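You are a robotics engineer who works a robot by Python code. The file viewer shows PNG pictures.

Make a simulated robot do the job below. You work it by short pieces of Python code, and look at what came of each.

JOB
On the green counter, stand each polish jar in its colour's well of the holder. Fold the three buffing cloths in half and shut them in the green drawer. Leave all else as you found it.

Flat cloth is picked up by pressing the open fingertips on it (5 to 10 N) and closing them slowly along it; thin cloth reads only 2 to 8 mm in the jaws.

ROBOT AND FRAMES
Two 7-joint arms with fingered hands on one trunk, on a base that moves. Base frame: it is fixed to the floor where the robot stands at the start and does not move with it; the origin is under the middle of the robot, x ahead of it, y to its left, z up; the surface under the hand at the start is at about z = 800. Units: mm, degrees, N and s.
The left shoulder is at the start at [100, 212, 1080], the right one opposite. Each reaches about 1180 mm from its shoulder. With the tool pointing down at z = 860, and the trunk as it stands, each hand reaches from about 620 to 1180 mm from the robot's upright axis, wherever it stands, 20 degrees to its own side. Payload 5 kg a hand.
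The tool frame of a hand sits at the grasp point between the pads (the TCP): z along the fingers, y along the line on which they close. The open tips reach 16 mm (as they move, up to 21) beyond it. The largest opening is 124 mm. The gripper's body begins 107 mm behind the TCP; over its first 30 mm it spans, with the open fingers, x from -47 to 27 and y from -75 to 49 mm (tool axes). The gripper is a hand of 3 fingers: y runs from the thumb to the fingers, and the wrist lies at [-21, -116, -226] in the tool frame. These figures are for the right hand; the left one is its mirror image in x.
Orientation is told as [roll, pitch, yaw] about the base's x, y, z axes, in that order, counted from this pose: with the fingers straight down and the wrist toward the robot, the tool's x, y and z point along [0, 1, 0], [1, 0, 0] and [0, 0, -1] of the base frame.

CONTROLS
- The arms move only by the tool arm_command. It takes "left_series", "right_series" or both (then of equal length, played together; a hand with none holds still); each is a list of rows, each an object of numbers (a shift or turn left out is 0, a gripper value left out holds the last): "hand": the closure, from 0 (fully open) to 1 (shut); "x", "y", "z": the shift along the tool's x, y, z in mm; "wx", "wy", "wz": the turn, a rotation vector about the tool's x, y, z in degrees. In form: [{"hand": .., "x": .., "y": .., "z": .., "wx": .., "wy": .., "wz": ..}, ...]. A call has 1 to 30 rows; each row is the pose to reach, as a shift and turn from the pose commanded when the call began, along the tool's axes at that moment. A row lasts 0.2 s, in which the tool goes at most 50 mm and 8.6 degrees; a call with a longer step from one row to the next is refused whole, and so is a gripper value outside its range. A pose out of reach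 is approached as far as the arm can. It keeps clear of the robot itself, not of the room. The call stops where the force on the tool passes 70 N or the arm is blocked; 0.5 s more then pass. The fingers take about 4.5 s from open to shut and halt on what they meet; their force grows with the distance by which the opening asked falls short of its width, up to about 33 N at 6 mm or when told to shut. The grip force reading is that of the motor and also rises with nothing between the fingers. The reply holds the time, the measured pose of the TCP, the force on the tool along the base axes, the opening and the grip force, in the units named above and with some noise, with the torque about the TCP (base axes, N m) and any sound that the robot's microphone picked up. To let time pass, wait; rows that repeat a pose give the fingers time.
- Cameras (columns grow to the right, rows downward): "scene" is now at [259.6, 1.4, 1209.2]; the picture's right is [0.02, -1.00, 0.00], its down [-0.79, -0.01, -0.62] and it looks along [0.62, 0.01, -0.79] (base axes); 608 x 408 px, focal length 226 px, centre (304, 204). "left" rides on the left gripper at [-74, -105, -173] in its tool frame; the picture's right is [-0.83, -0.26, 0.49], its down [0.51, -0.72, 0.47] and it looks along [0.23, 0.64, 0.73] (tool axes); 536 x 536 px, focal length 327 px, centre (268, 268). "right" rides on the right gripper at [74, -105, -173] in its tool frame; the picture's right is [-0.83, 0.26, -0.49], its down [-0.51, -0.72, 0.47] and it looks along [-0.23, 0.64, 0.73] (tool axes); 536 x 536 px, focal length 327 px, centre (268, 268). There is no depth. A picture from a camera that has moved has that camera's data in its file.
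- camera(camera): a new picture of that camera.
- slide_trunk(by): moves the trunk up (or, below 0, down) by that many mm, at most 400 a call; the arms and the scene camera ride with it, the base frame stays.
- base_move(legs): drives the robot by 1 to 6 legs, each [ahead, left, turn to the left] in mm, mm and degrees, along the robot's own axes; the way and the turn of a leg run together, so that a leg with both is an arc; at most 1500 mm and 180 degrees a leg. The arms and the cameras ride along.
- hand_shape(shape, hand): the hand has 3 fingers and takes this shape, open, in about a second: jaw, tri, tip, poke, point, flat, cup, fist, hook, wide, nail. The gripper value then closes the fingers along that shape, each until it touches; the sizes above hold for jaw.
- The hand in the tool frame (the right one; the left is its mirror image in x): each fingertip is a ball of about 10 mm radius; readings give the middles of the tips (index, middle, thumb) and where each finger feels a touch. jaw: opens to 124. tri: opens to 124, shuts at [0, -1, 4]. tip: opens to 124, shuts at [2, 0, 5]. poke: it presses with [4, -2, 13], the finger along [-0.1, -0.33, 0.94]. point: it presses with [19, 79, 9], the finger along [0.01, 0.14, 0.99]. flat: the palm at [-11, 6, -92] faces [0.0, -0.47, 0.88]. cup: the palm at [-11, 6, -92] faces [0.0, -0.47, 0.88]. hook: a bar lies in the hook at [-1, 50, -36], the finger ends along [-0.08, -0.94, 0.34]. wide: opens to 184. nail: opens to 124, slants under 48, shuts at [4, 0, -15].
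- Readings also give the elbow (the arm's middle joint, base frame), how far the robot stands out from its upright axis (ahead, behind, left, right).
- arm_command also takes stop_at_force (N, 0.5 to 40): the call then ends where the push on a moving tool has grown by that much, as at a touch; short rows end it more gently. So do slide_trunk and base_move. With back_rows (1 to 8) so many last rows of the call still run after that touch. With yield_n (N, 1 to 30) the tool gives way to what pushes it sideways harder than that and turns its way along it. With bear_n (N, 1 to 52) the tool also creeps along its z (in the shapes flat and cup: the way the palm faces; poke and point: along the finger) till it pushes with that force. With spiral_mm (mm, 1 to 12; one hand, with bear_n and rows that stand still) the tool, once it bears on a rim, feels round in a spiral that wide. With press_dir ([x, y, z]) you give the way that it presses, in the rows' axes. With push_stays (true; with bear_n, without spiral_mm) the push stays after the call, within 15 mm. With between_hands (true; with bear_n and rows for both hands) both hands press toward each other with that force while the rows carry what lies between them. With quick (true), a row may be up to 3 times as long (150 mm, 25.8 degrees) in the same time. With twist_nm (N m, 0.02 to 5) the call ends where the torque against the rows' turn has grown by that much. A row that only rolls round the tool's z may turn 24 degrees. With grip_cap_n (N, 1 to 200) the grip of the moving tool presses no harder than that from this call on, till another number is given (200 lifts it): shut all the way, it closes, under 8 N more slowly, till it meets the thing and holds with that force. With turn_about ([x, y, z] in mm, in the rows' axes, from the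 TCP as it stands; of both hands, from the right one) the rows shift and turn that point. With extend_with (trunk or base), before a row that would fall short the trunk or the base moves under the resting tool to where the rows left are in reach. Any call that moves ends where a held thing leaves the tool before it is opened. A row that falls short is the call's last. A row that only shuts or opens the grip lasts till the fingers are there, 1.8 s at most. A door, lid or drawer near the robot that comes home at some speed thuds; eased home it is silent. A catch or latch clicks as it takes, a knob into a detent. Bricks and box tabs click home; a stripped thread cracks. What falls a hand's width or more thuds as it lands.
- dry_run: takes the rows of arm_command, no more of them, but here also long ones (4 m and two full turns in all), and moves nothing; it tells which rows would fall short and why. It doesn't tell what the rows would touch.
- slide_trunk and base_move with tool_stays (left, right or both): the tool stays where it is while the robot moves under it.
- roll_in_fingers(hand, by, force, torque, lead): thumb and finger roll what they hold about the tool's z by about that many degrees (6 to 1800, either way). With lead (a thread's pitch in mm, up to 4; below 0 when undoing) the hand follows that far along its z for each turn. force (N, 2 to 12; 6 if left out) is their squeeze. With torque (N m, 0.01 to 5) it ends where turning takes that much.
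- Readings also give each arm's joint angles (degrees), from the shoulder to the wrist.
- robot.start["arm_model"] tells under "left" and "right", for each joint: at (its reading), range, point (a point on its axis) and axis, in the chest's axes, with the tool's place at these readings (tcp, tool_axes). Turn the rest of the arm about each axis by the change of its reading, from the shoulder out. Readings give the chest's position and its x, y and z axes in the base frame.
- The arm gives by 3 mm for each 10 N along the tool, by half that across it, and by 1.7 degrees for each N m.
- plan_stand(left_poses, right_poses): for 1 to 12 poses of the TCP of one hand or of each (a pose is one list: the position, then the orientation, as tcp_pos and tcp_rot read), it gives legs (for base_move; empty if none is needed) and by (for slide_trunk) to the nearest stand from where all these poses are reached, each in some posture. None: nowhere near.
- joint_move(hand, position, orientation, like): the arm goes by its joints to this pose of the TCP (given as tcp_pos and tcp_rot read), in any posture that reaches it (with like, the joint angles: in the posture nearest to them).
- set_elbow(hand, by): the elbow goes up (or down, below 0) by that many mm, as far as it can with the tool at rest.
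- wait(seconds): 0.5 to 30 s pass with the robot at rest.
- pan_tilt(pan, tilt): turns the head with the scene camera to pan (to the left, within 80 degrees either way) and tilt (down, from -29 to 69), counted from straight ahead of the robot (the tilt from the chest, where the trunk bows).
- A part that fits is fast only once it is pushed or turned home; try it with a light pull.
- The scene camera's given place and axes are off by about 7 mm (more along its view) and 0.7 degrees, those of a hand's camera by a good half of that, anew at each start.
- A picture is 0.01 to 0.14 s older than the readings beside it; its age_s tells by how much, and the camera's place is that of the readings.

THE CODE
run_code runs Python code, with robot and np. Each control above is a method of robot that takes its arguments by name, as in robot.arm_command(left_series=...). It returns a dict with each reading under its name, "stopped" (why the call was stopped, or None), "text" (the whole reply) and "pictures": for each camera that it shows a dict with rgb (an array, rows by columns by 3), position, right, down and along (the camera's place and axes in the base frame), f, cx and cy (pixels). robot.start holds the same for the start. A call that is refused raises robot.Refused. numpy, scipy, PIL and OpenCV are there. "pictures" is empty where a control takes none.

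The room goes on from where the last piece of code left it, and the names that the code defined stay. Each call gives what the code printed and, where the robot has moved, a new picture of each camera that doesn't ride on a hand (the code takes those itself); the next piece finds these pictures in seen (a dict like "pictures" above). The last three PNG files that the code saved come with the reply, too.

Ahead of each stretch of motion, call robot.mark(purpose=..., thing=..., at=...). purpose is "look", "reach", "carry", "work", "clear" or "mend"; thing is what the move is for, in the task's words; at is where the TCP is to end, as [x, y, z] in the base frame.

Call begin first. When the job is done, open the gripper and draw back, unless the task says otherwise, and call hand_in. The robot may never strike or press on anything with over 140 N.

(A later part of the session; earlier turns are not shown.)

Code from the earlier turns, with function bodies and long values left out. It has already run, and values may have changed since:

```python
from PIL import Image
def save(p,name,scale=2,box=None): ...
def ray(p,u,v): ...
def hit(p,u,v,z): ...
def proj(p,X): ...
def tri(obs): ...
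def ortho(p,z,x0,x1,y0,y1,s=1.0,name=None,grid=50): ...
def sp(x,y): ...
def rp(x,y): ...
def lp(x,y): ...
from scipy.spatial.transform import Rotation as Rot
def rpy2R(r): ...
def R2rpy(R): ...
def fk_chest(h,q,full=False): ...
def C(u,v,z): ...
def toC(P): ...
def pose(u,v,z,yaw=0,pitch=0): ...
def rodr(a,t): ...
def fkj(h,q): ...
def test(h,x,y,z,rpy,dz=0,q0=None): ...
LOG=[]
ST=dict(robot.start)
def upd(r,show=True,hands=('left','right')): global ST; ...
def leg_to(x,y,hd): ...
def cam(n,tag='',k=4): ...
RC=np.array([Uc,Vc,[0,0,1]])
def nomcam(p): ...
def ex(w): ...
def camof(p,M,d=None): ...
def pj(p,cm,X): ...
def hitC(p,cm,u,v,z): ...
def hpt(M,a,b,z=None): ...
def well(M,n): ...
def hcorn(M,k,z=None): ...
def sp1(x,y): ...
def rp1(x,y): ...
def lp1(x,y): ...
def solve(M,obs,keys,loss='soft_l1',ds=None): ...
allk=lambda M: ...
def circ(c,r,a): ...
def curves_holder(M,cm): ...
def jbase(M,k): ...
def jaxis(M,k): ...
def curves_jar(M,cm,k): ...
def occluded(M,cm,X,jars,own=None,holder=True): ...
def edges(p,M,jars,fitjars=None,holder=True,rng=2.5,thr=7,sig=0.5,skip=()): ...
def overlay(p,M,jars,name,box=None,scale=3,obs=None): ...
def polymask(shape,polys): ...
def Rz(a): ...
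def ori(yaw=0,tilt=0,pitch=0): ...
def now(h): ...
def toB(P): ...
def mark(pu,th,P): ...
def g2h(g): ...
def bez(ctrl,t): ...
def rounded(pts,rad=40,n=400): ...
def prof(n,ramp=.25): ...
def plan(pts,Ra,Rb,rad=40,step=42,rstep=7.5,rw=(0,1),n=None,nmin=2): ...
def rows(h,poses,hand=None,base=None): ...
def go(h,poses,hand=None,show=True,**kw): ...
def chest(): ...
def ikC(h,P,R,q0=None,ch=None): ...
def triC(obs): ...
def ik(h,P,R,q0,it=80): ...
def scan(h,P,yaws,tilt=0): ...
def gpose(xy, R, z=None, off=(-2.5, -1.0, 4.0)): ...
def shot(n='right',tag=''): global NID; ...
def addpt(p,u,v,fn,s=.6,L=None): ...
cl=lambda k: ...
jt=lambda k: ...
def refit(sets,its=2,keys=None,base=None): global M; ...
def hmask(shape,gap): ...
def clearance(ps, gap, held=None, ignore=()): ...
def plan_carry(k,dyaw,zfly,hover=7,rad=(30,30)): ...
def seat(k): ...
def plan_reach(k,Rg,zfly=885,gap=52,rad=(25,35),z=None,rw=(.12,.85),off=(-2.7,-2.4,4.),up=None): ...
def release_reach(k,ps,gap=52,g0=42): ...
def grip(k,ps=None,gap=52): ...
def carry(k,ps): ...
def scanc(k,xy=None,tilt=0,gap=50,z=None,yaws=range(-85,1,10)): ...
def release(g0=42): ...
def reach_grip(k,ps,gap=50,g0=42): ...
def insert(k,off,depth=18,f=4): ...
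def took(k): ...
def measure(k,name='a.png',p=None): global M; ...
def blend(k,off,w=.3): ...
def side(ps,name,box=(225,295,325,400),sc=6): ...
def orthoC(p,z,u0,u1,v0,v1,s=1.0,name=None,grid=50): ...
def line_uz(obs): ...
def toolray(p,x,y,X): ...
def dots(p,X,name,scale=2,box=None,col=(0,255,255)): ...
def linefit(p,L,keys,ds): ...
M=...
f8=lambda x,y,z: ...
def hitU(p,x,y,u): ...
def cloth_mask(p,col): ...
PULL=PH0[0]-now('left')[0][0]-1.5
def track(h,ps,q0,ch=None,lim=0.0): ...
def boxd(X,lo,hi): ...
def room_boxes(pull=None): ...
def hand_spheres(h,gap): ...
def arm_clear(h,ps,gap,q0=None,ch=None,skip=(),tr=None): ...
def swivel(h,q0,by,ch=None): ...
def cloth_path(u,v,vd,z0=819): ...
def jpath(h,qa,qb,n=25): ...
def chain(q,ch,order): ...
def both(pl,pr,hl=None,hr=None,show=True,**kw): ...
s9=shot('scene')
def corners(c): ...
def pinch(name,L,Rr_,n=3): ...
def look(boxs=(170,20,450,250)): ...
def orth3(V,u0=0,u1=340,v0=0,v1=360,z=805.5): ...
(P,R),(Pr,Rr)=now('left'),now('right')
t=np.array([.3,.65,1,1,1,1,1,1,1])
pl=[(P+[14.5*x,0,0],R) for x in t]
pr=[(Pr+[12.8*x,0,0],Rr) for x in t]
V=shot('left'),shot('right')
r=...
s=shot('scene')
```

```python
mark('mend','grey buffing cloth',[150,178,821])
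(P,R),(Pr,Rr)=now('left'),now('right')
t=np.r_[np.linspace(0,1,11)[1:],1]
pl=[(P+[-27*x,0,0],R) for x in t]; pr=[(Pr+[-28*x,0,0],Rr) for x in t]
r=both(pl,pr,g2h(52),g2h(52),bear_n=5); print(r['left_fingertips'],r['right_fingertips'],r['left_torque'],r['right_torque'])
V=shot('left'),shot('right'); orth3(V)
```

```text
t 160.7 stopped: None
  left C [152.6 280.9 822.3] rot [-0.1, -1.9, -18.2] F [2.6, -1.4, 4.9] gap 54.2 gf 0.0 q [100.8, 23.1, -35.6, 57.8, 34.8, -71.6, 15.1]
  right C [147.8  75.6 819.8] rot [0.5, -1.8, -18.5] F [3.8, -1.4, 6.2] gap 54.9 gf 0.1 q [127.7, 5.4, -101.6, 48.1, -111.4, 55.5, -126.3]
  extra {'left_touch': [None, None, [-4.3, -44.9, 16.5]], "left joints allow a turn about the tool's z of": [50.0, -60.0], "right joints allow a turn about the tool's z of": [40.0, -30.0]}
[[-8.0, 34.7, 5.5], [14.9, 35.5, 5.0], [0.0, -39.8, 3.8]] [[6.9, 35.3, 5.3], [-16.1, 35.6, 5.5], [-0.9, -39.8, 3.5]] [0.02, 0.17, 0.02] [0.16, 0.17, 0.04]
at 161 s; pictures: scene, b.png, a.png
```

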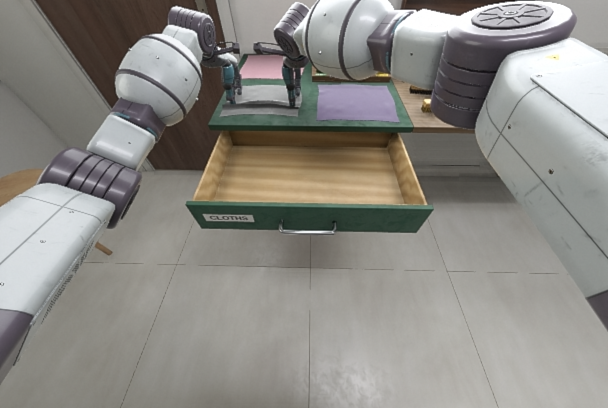

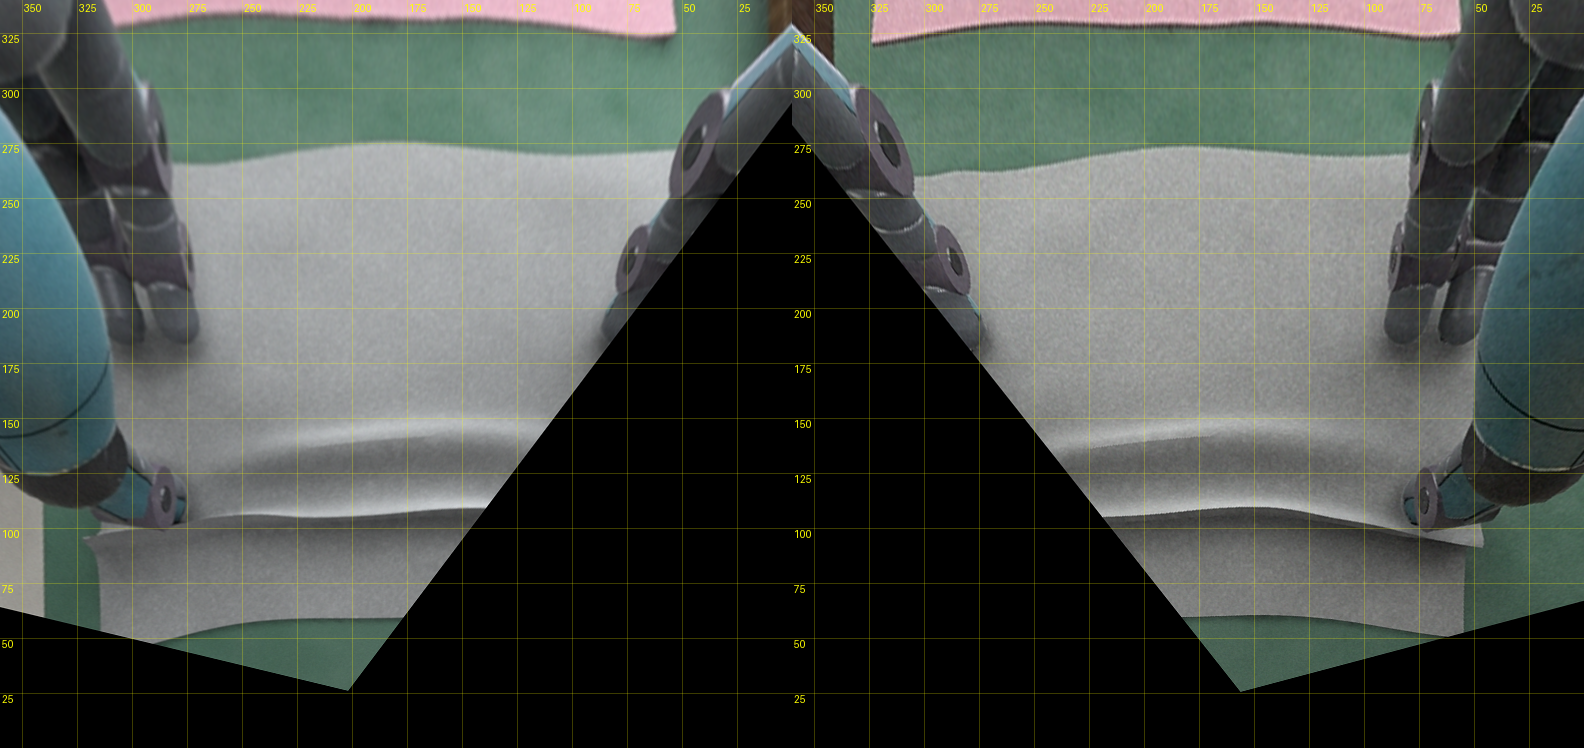

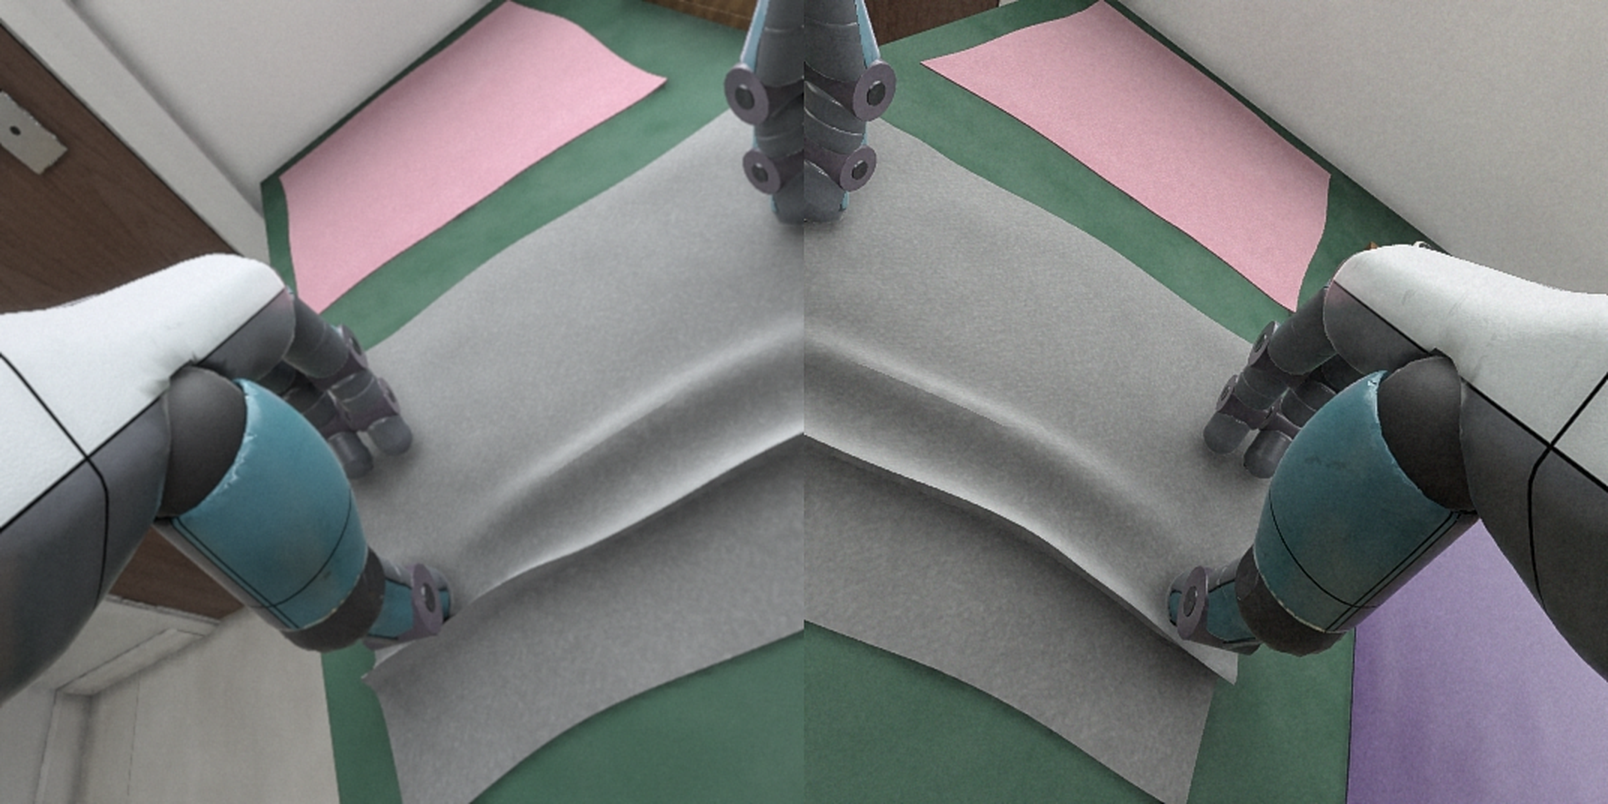

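```python
Rp=ori(0.5,0,-1.2)
def about(P,R,R2,pt): pt=np.array(pt,float); return P+R@pt-R2@pt
(P,R),(Pr,Rr)=now('left'),now('right')
def tiltrows(P,R,pt,n=3):
    rv=Rot.from_matrix(Rp@R.T).as_rotvec(degrees=True); return [(about(P,R,ex(rv*k/n)@R,pt),ex(rv*k/n)@R) for k in range(1,n+1)]
a=[(P+[-8*x,0,0],R) for x in(.35,.7,1,1)]; pl=a+tiltrows(*a[-1],[0,-37,16]); pl+=pl[-1:]*4
pr=[(Pr,Rr)]*4+tiltrows(Pr,Rr,[0,-44,16]); pr+=pr[-1:]*4
r=both(pl,pr,g2h(42),None,bear_n=7); print(r['left_fingertips'],r['right_fingertips'])
T0=dict(left=(np.array([-.4,0,0]),np.array([-.01,-.08,.01])),right=(np.array([0,-.4,.35]),np.array([.065,.01,.04])))
def cop():
    for h in('left','right'):
        F=RC@(np.array(ST[h+'_ft_force'])-T0[h][0]);T=RC@(np.array(ST[h+'_torque'])-T0[h][1])*1000
        print(h,'F',F,'centre of pressure u',round((-15*F[0]-T[1])/F[2],1),'v',round((T[0]-15*F[1])/F[2],1))
cop()
V=shot('left'),shot('right'); orth3(V)
```

```text
t 163.4 stopped: stopped in row 11 (left hand): the held thing left the tool; the commanded pose is now the measured one
  left C [146.  280.5 822.3] rot [0.4, 0.4, -18.7] F [-2.5, 0.7, 3.7] gap 40.6 gf 0.0 q [101.5, 22.8, -35.8, 57.0, 35.4, -73.8, 14.0]
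  right C [149.   75.6 819.5] rot [0.1, 0.2, -18.5] F [-0.4, -0.8, 1.4] gap 52.1 gf 0.1 q [127.3, 3.9, -100.8, 44.6, -109.0, 56.9, -129.9]
  extra {'left_mean force': [0.97, 0.08, 7.32], 'right_mean force': [-0.01, -1.29, 8.04], "left joints allow a turn about the tool's z of": [50.0, -50.0], "right joints allow a turn about the tool's z of": [40.0, -20.0], 'stopped in row 11 (left hand)': 'the held thing left the tool; the commanded pose is now the measured one'}
[[-8.6, 29.9, 5.0], [15.2, 30.1, 4.2], [1.3, -33.5, 2.8]] [[8.9, 34.8, 5.2], [-16.1, 35.6, 5.5], [1.2, -36.8, 4.0]]
left F [-2.21 -0.02  3.7 ] centre of pressure u 12.5 v -18.7
right F [-0.25 -0.51  1.05] centre of pressure u 65.1 v 33.3
at 163 s; pictures: scene, b.png, a.png
```

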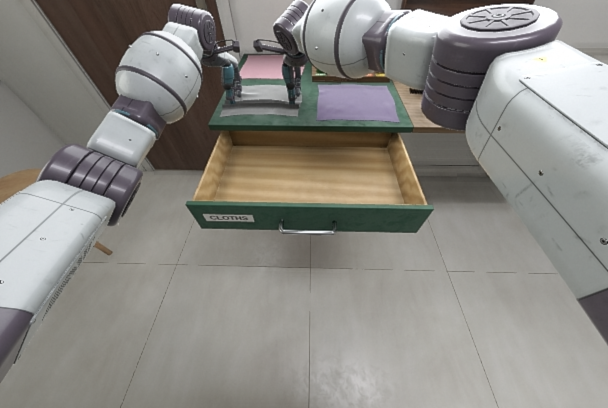

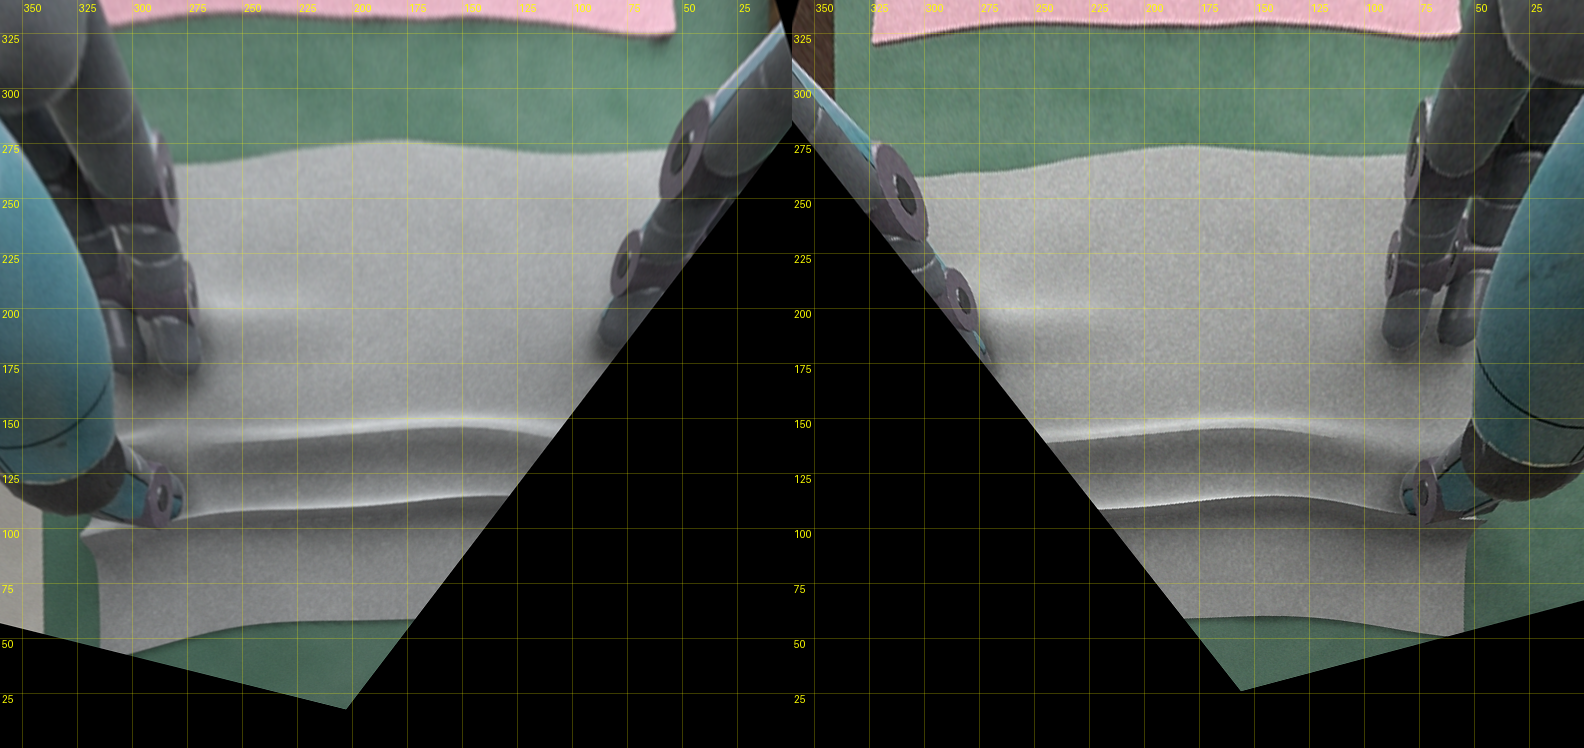

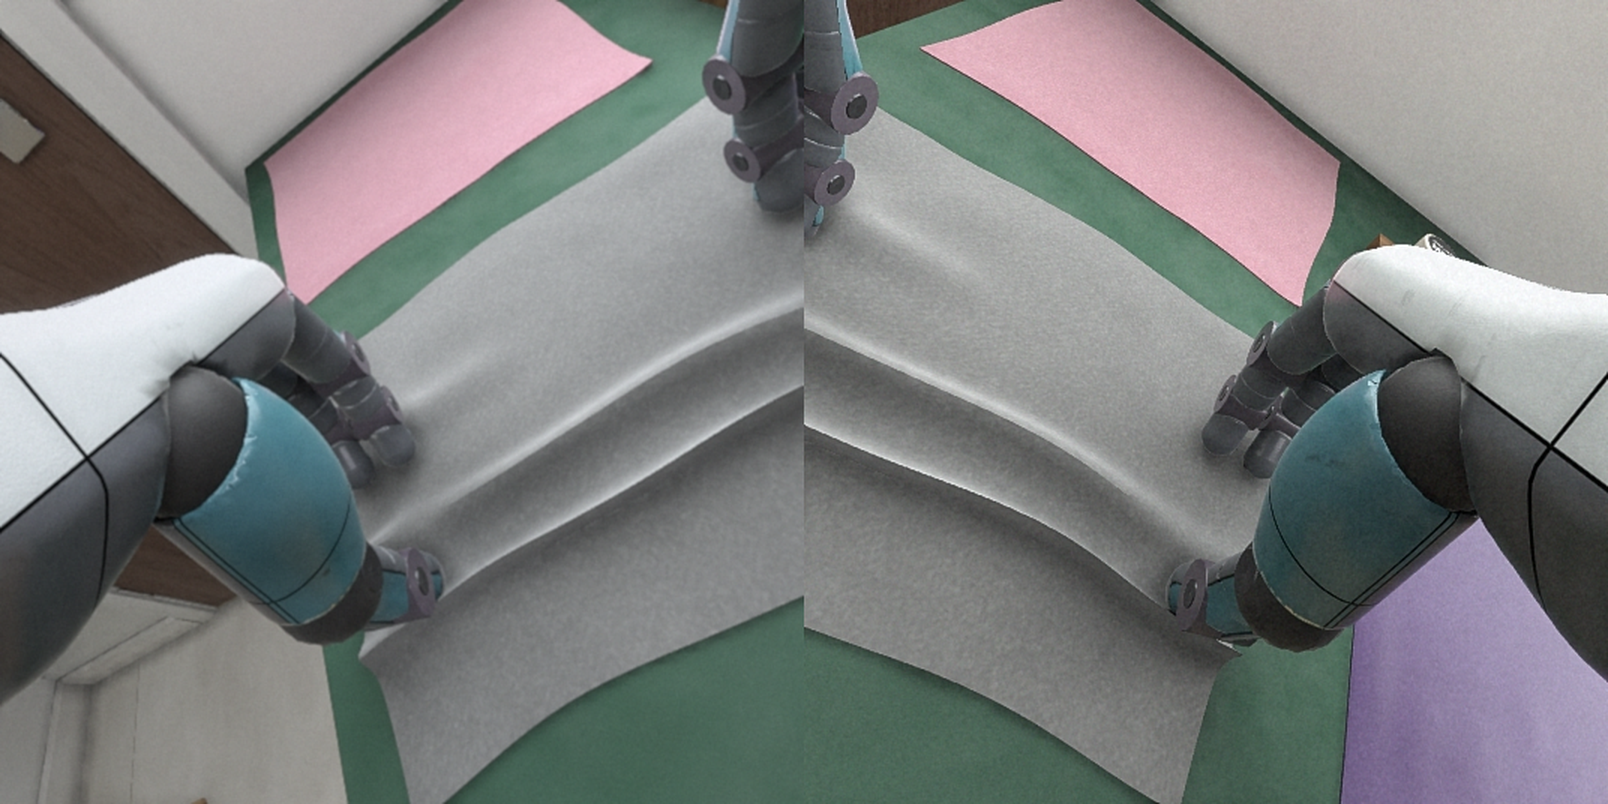

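```python
mark('work','grey buffing cloth',[147,178,821])
r=upd(robot.arm_command(left_series=[{}]*0+[{'hand':g2h(42)}]*5+[{'hand':1.0}]*5,right_series=[{'hand':g2h(52)}]*5+[{'hand':1.0}]*5,bear_n=7))
print(r['left_fingertips'],r['right_fingertips']); cop()
V=shot('left'),shot('right'); orth3(V)
```

```text
t 168.6 stopped: None
  left C [145.6 280.8 820.8] rot [0.3, 0.3, -18.6] F [-0.3, 1.6, 7.3] gap 9.1 gf 33.3 q [101.3, 22.8, -35.7, 56.9, 35.3, -73.6, 14.0]
  right C [148.7  76.2 818.4] rot [0.2, 0.2, -18.5] F [0.4, 0.3, 6.8] gap 2.1 gf 32.6 q [127.1, 3.7, -100.7, 44.3, -108.9, 56.7, -130.1]
  extra {'left_mean force': [-0.31, 0.09, 6.53], 'right_mean force': [0.93, -0.46, 6.45], "left joints allow a turn about the tool's z of": [50.0, -50.0], "right joints allow a turn about the tool's z of": [40.0, -20.0]}
[[-9.1, 22.4, 4.3], [15.4, 15.4, 2.9], [-0.9, 6.1, -1.1]] [[12.2, 11.6, 4.1], [-15.4, 10.9, 3.4], [0.7, -1.7, 1.8]]
left F [-0.42  1.55  7.3 ] centre of pressure u 2.7 v -12.7
right F [0.15 0.79 6.45] centre of pressure u 6.2 v 12.7
at 169 s; pictures: scene, b.png, a.png
```

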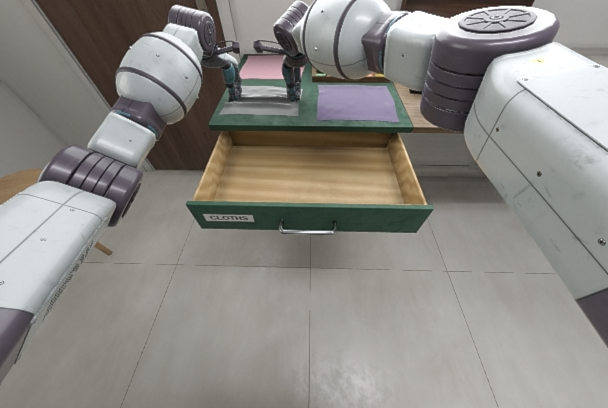

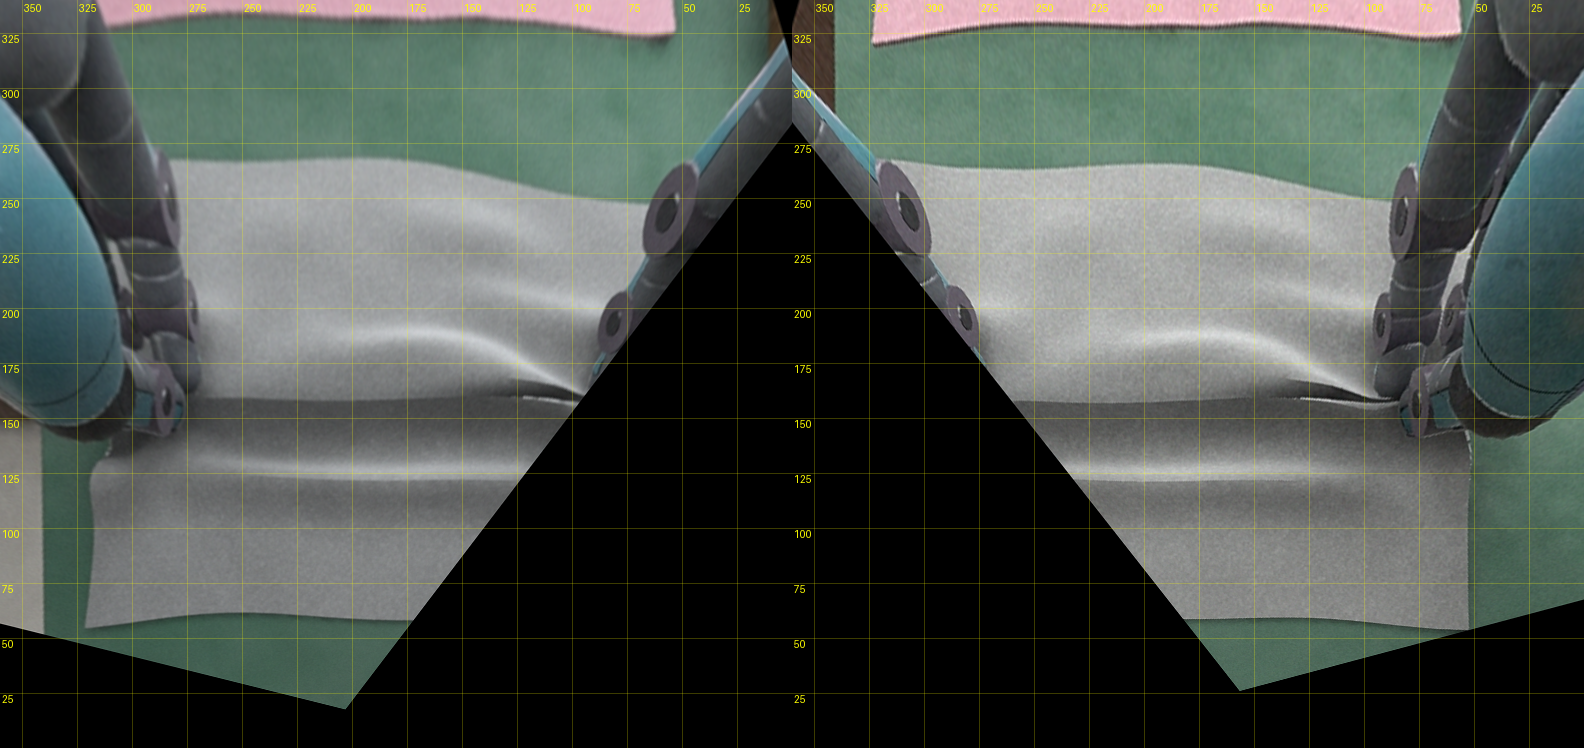

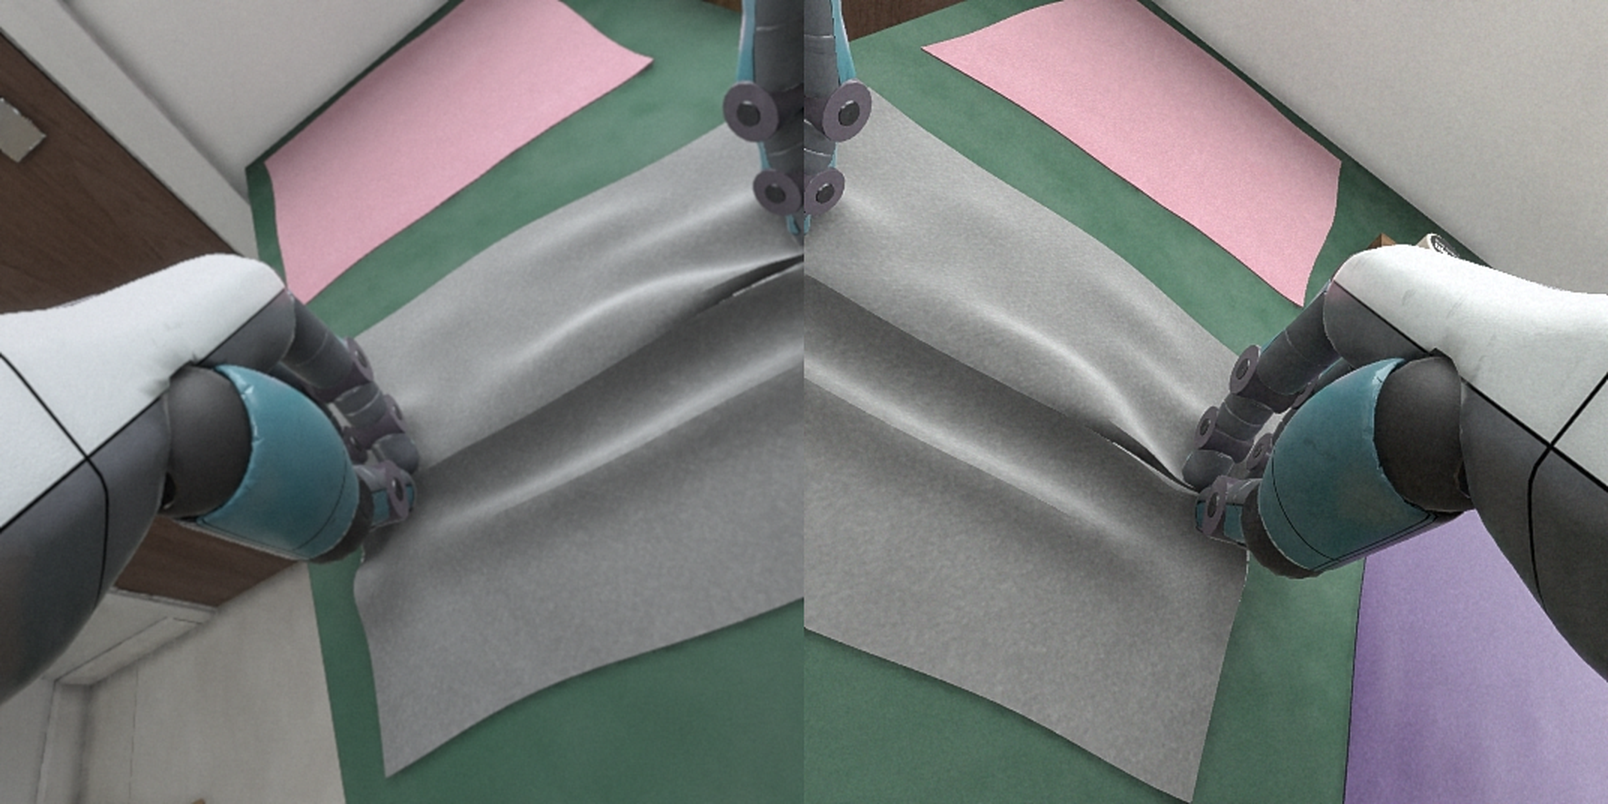

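```python
(P,R),(Pr,Rr)=now('left'),now('right')
mark('work','grey buffing cloth',[140,178,965])
pl=plan([P,P+[-4,0,50]],R,R,n=5); pr=plan([Pr,Pr+[-4,0,50]],Rr,Rr,n=5)
r=both(pl,pr); print(r['left_fingertips'],r['right_fingertips'])
V=look((190,40,340,150))
```

```text
t 170.1 stopped: None
  left C [143.5 281.  866.1] rot [0.4, 0.7, -18.6] F [-0.3, -0.3, -0.1] gap 8.4 gf 33.2 q [104.0, 22.9, -35.0, 58.0, 35.7, -77.7, 13.9]
  right C [145.5  76.1 863.7] rot [0.1, 0.4, -18.5] F [0.0, -0.4, -0.2] gap 1.8 gf 33.2 q [130.1, 4.7, -99.6, 46.4, -107.7, 59.8, -130.5]
  extra {"left joints allow a turn about the tool's z of": [50.0, -50.0], "right joints allow a turn about the tool's z of": [40.0, -20.0]}
[[-9.1, 22.4, 4.3], [14.7, 15.1, 2.6], [-2.7, 6.5, -0.4]] [[12.2, 11.6, 4.1], [-15.4, 10.9, 3.4], [0.7, -1.7, 1.8]]
at 170 s; pictures: scene, a.png, b.png, c.png
```

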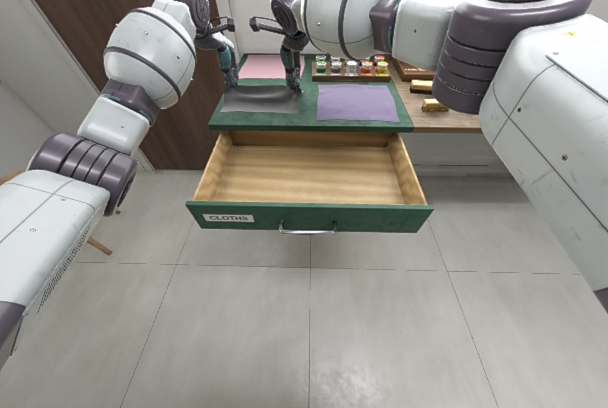

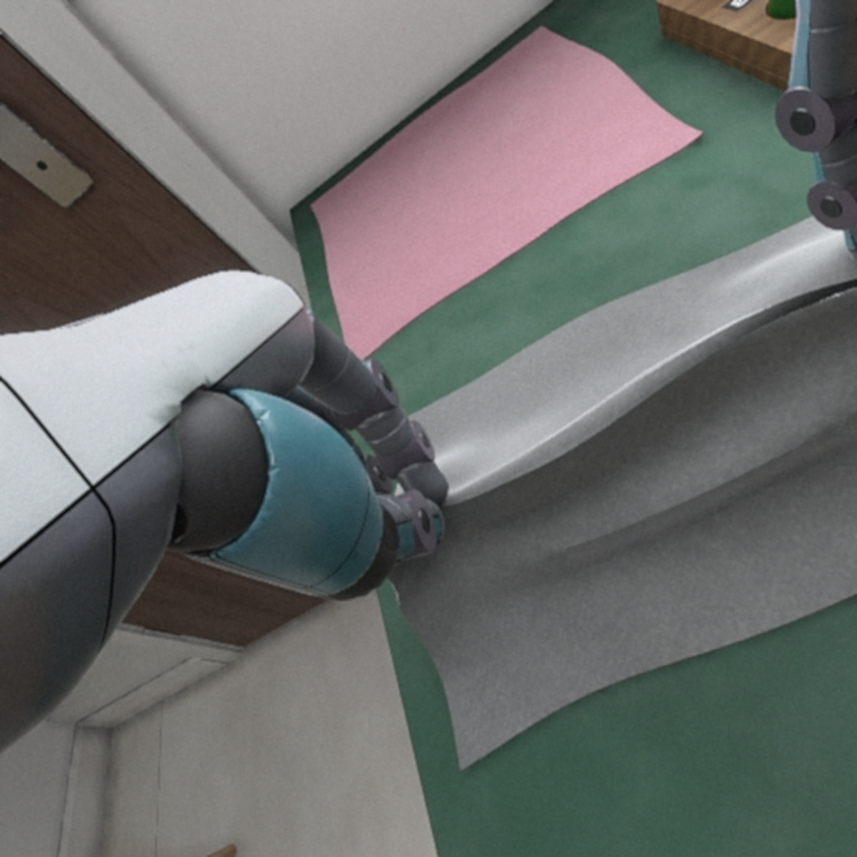

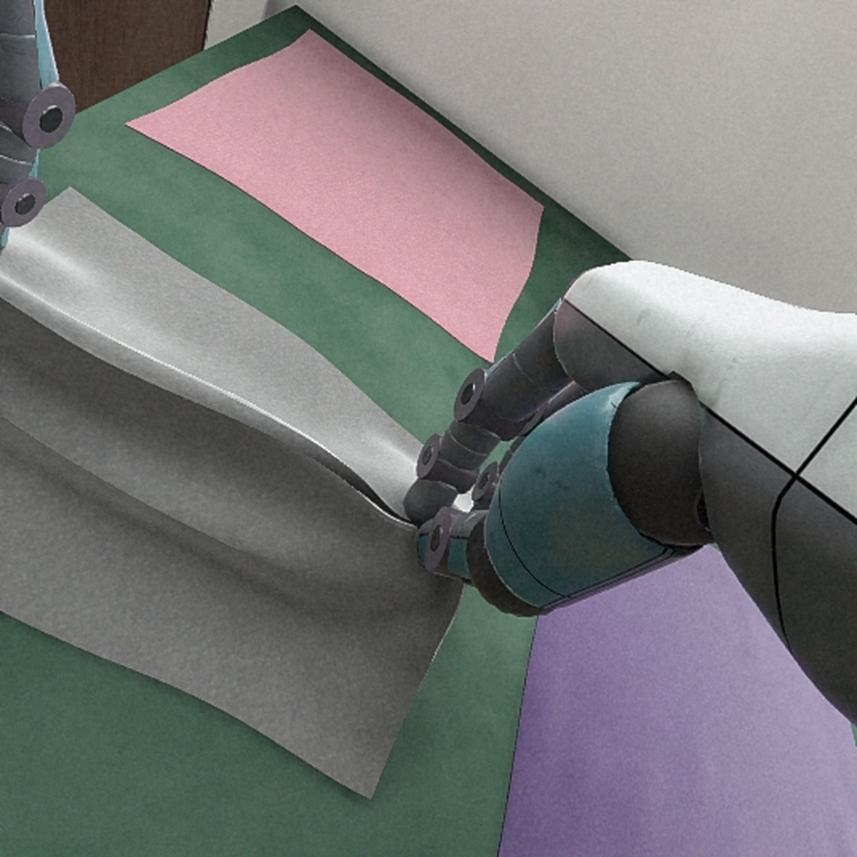

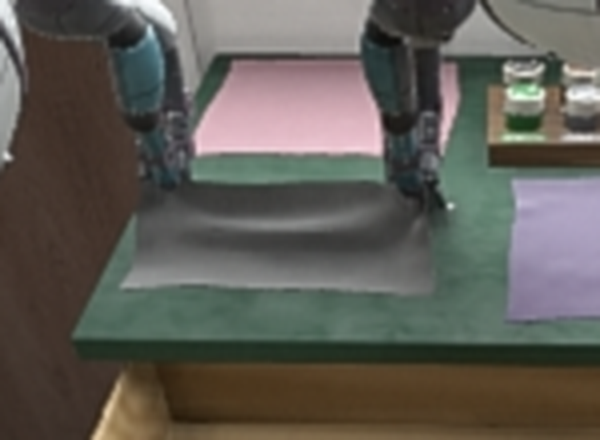

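```python
def twin(path,rad,step=36,n=None,pitch=None):
    # path: offsets of both hands from where they are
    (P,R),(Pr,Rr)=now('left'),now('right'); o=plan(path,np.eye(3),np.eye(3),rad=rad,step=step,n=n)
    return [(P+d,R) for d,_ in o],[(Pr+d,Rr) for d,_ in o]
(P,R),(Pr,Rr)=now('left'),now('right'); m=(P+Pr)/2
pl,pr=twin([[0,0,0],np.array([135,m[1],962])-m,np.array([-76,m[1]-35,962])-m,np.array([-76,m[1]-35,825])-m],[35,50])
print(len(pl),arm_clear('left',pl,5),arm_clear('right',pr,5)); t=robot.dry_run(left_series=rows('left',pl),right_series=rows('right',pr))['text']; print(t.split('\n')[0])
if t.startswith('every'):
    mark('carry','grey buffing cloth',[-200,m[1]-35,694])
    r=both(pl,pr); print(toC(r['left_elbow']),toC(r['right_elbow']))
    V=look((170,60,400,240))
```

```text
15 {'hand': (np.float64(45.6), 'hand3-slab row14'), 'arm': (np.float64(98.5), 'arm3-panel row14'), 'margin': 13, 'err': 0, 'el': array([-505.,  487.,  834.]), 'q': array([ 82.,  37., -31., 105.,  36., -93.,  33.])} {'hand': (np.float64(42.7), 'hand4-slab row14'), 'arm': (np.float64(225.9), 'arm5-panel row14'), 'margin': 28, 'err': 0, 'el': array([-355., -382., 1141.]), 'q': array([ 134.,   25., -105.,   99., -122.,   69.,  -97.])}
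every row is in reach
t 173.6 stopped: None
  left C [-77.7 246.1 825.7] rot [0.2, 0.7, -18.7] F [-0.2, -0.2, -0.1] gap 8.0 gf 33.1 q [81.6, 37.1, -30.4, 105.0, 36.6, -92.6, 32.7]
  right C [-75.2  41.2 823.5] rot [0.1, 0.6, -18.5] F [0.0, -0.2, 0.0] gap 1.8 gf 33.1 q [134.3, 25.2, -105.1, 98.4, -121.3, 69.2, -97.3]
  extra {"left joints allow a turn about the tool's z of": [200.0, -130.0], "right joints allow a turn about the tool's z of": [310.0, -50.0]}
[-505.9   487.39  834.1 ] [-355.15 -381.61 1141.  ]
at 174 s; pictures: scene, a.png, b.png, c.png
```

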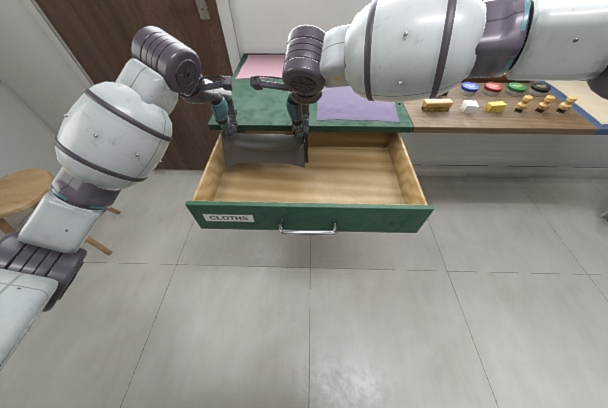

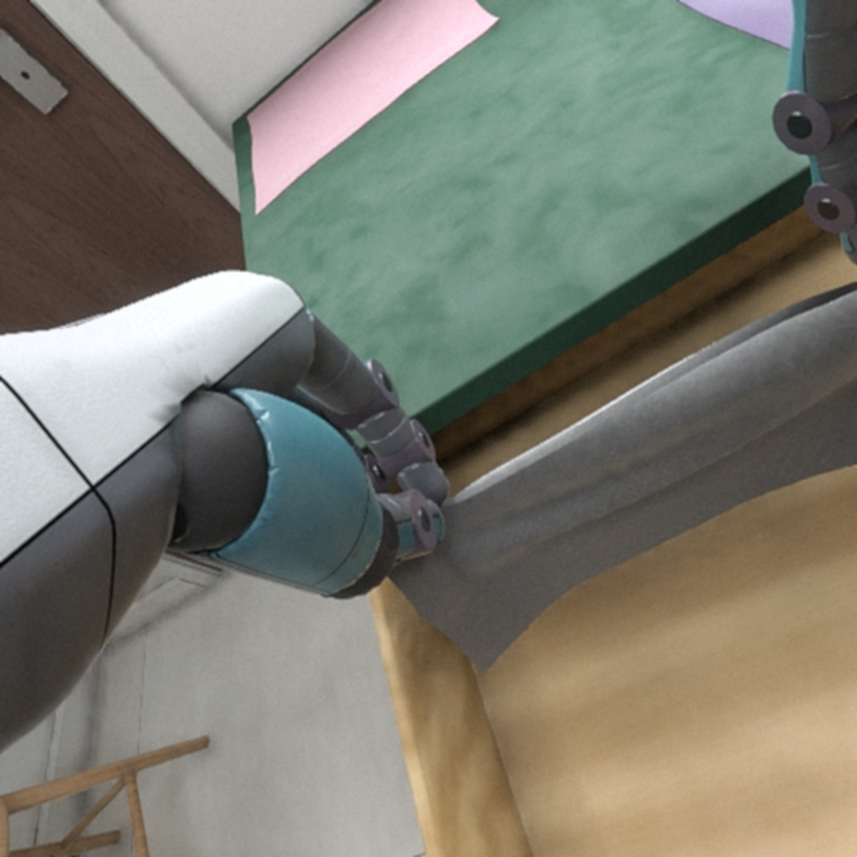

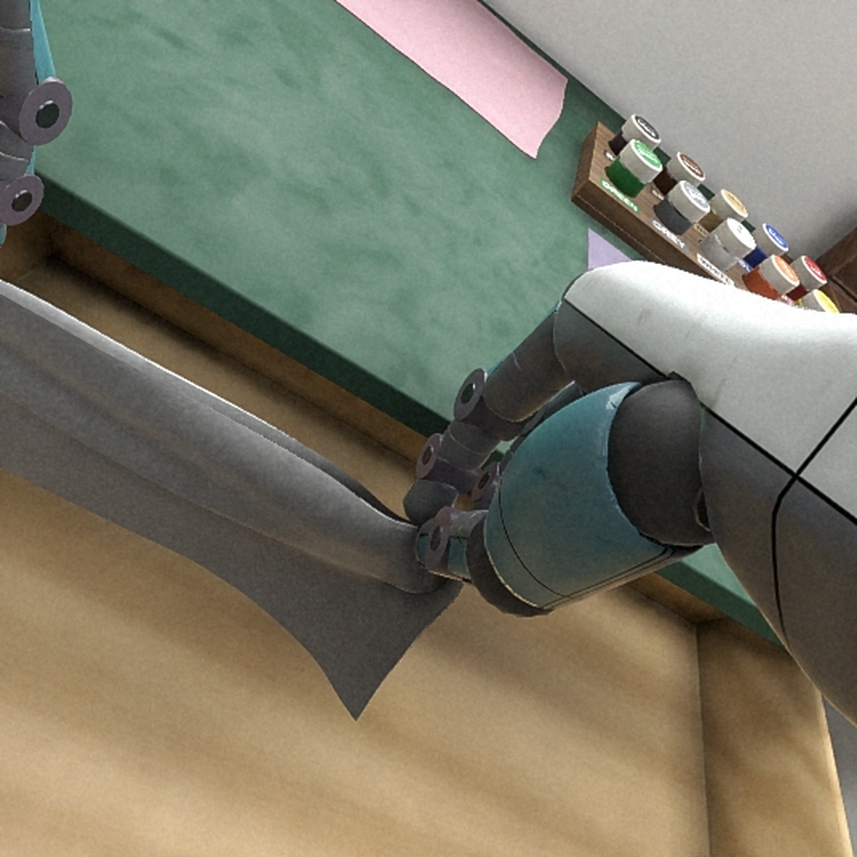

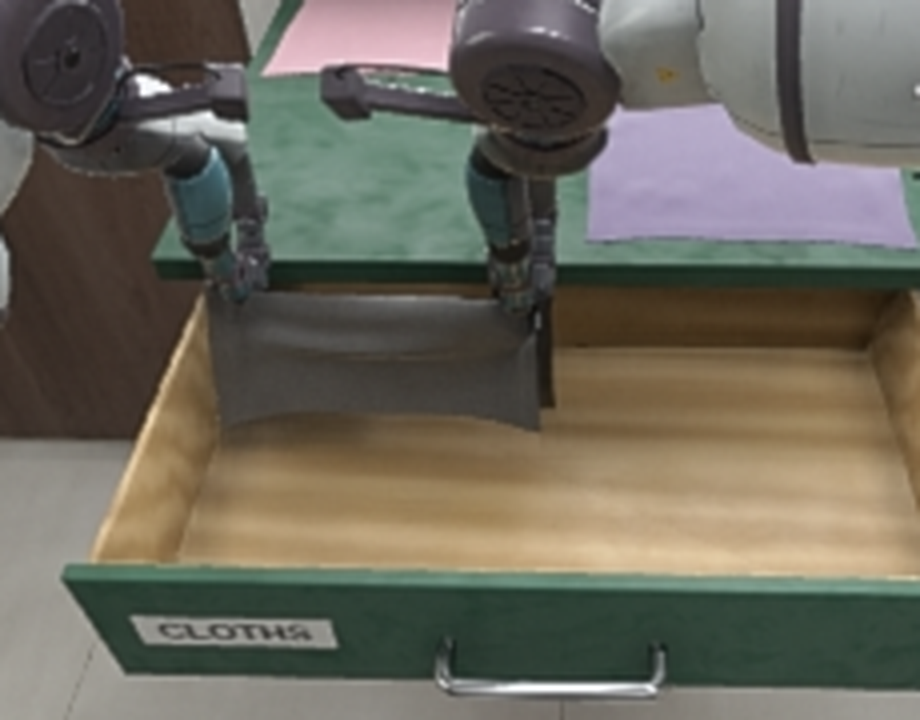

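```python
l,r_,s=V
print('near L',triC([(l,483/1.6,672/1.6),(s,170+222/4,60+430/4)]))
print('near R',triC([(r_,356/1.6,720/1.6),(s,170+540/4,60+433/4)]))
for u in(-75,-60,-45): print('far R',hitU(s,170+555/4,60+407/4,u))
print('mid',triC([(l,800/1.6,477/1.6),(r_,60/1.6,497/1.6)]))
print('floor back corners',triC([(r_,50/1.6,257/1.6),(s9,170+250/4,20+503/4)]),triC([(r_,697/1.6,625/1.6),(s,170+868/4,60+350/4)]))
save(s,'c.png',10,(210,115,320,180))
```

```text
near L (array([-108.35,  280.37,  716.8 ]), array([0.6, 0.6]))
near R (array([-129.66,   23.32,  740.6 ]), array([0.5, 0.5]))
far R [-75.    12.42 719.28]
far R [-60.    12.61 706.12]
far R [-45.    12.79 692.97]
mid (array([-146.14,  142.62,  893.04]), array([1., 1.]))
floor back corners (array([ 50.83, 302.76, 679.7 ]), array([0.9, 0.9])) (array([  62.33, -279.23,  677.58]), array([0.3, 0.3]))
at 174 s; pictures: c.png
```

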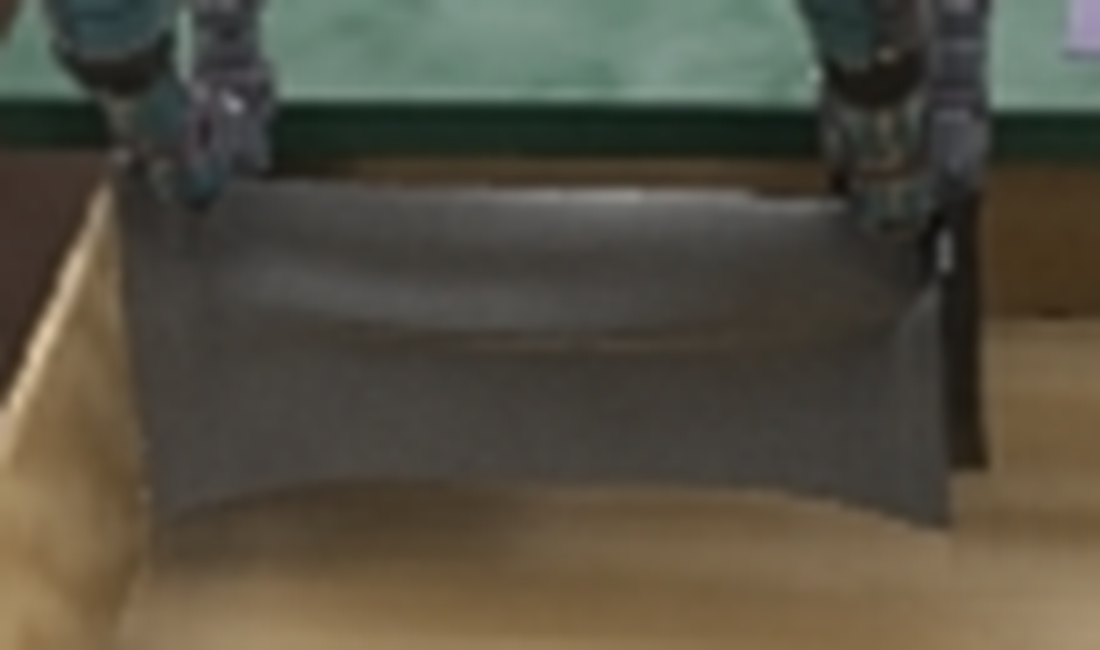

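```python
def room_boxes(pull=None):
    f=32-(PULL if pull is None else pull)
    return dict(slab=([0,-1200,780],[610,337,804.5]),panel=([f-2,-294,655],[f+19,318,779]),sideL=([f,299,660],[20,312,770]),sideR=([f,-293,660],[20,-281,770]),floor=([f,-290,655],[f+410,310,679]),bar=([f-44,-68,711],[f,85,725]),holder=([304,-303,804],[447,11,860]),wall=([606,-1200,0],[700,1500,2500]),brush=([100,-700,804],[280,-345,850]))
def twin2(path,pitches,rad,step=24,n=None):
    # path: (u,v,z) of the point midway between the hands, from where they are; pitch change by share of the way
    (P,R),(Pr,Rr)=now('left'),now('right'); m=(P+Pr)/2
    o=plan([m]+[np.array(p,float) for p in path],np.eye(3),np.eye(3),rad=rad,step=step,n=n); s=prof(len(o))
    pt=np.interp(s,*zip(*pitches))
    return [(P+d-m,ex([0,-a,0])@R) for (d,_),a in zip(o,pt)],[(Pr+d-m,ex([0,-a,0])@Rr) for (d,_),a in zip(o,pt)]
m=(now('left')[0]+now('right')[0])/2; v=m[1]
pl,pr=twin2([[-60,v,800],[-66,v,768],[-135,v,757],[-203,v,704]],[(0,0),(.2,14),(.55,14),(1,5)],[15,20,35],step=20)
print(len(pl),arm_clear('left',pl,25),arm_clear('right',pr,12)); t=robot.dry_run(left_series=rows('left',pl),right_series=rows('right',pr))['text']; print(t.split('\n')[0])
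print([(np.round(p[[0,2]]).astype(int).tolist(),round(R2rpy(r)[1])) for p,r in pl])
print(arm_clear('left',pl[-3:],45,skip=('floor',)),arm_clear('right',pr[-3:],45,skip=('floor',)))
```

```text
14 {'hand': (np.float64(8.8), 'hand10-panel row13'), 'arm': (np.float64(62.8), 'arm5-panel row4'), 'margin': 20, 'err': 0, 'el': array([-650.,  546.,  780.]), 'q': array([ 58.,  46., -28., 124.,  27., -81.,  43.])} {'hand': (np.float64(9.6), 'hand2-floor row13'), 'arm': (np.float64(90.8), 'arm7-panel row13'), 'margin': 17, 'err': 0, 'el': array([-359., -397., 1070.]), 'q': array([ 126.,   27., -111.,  116., -143.,   76.,  -76.])}
every row is in reach
[([-75, 821], -1), ([-69, 813], -4), ([-64, 800], -9), ([-65, 782], -13), ([-78, 768], -13), ([-97, 764], -13), ([-116, 761], -13), ([-134, 754], -12), ([-151, 746], -11), ([-166, 735], -9), ([-181, 723], -7), ([-192, 714], -6), ([-200, 708], -5), ([-204, 705], -4)]
{'hand': (np.float64(8.8), 'hand10-panel row2'), 'arm': (np.float64(83.6), 'arm5-panel row0'), 'margin': 20, 'err': 0, 'el': array([-650.,  546.,  780.]), 'q': array([ 58.,  46., -28., 124.,  27., -81.,  43.])} {'hand': (np.float64(11.2), 'hand10-panel row2'), 'arm': (np.float64(90.8), 'arm7-panel row2'), 'margin': 20, 'err': 0, 'el': array([-357., -395., 1076.]), 'q': array([ 127.,   27., -113.,  116., -143.,   76.,  -75.])}
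at 175 s; pictures: scene
```

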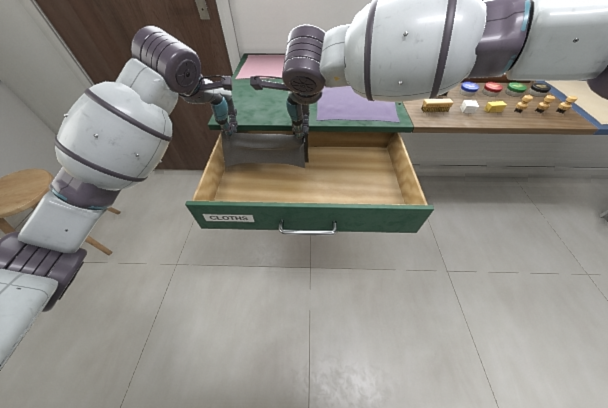

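```python
print('panel inner top edge',hitC(s,camof(s,M),170+300/4,60+568/4,778))
mark('carry','grey buffing cloth',(pl[-1][0]+pr[-1][0])/2)
r=both(pl,pr)
V=look((170,60,400,240))
```

```text
panel inner top edge [-295.99  166.27  778.  ]
t 178.0 stopped: None
  left C [-204.   246.1  705.7] rot [0.2, -4.1, -18.7] F [-0.1, 0.1, -0.1] gap 7.7 gf 33.0 q [58.4, 46.5, -28.7, 123.5, 26.9, -81.3, 42.8]
  right C [-201.8   40.7  703.1] rot [0.0, -4.4, -18.5] F [0.1, -0.4, 0.2] gap 1.8 gf 32.8 q [125.4, 27.2, -111.2, 116.3, -143.3, 76.6, -76.5]
  extra {"left joints allow a turn about the tool's z of": [230.0, -50.0], "right joints allow a turn about the tool's z of": [320.0, -70.0]}
at 178 s; pictures: scene, a.png, b.png, c.png
```

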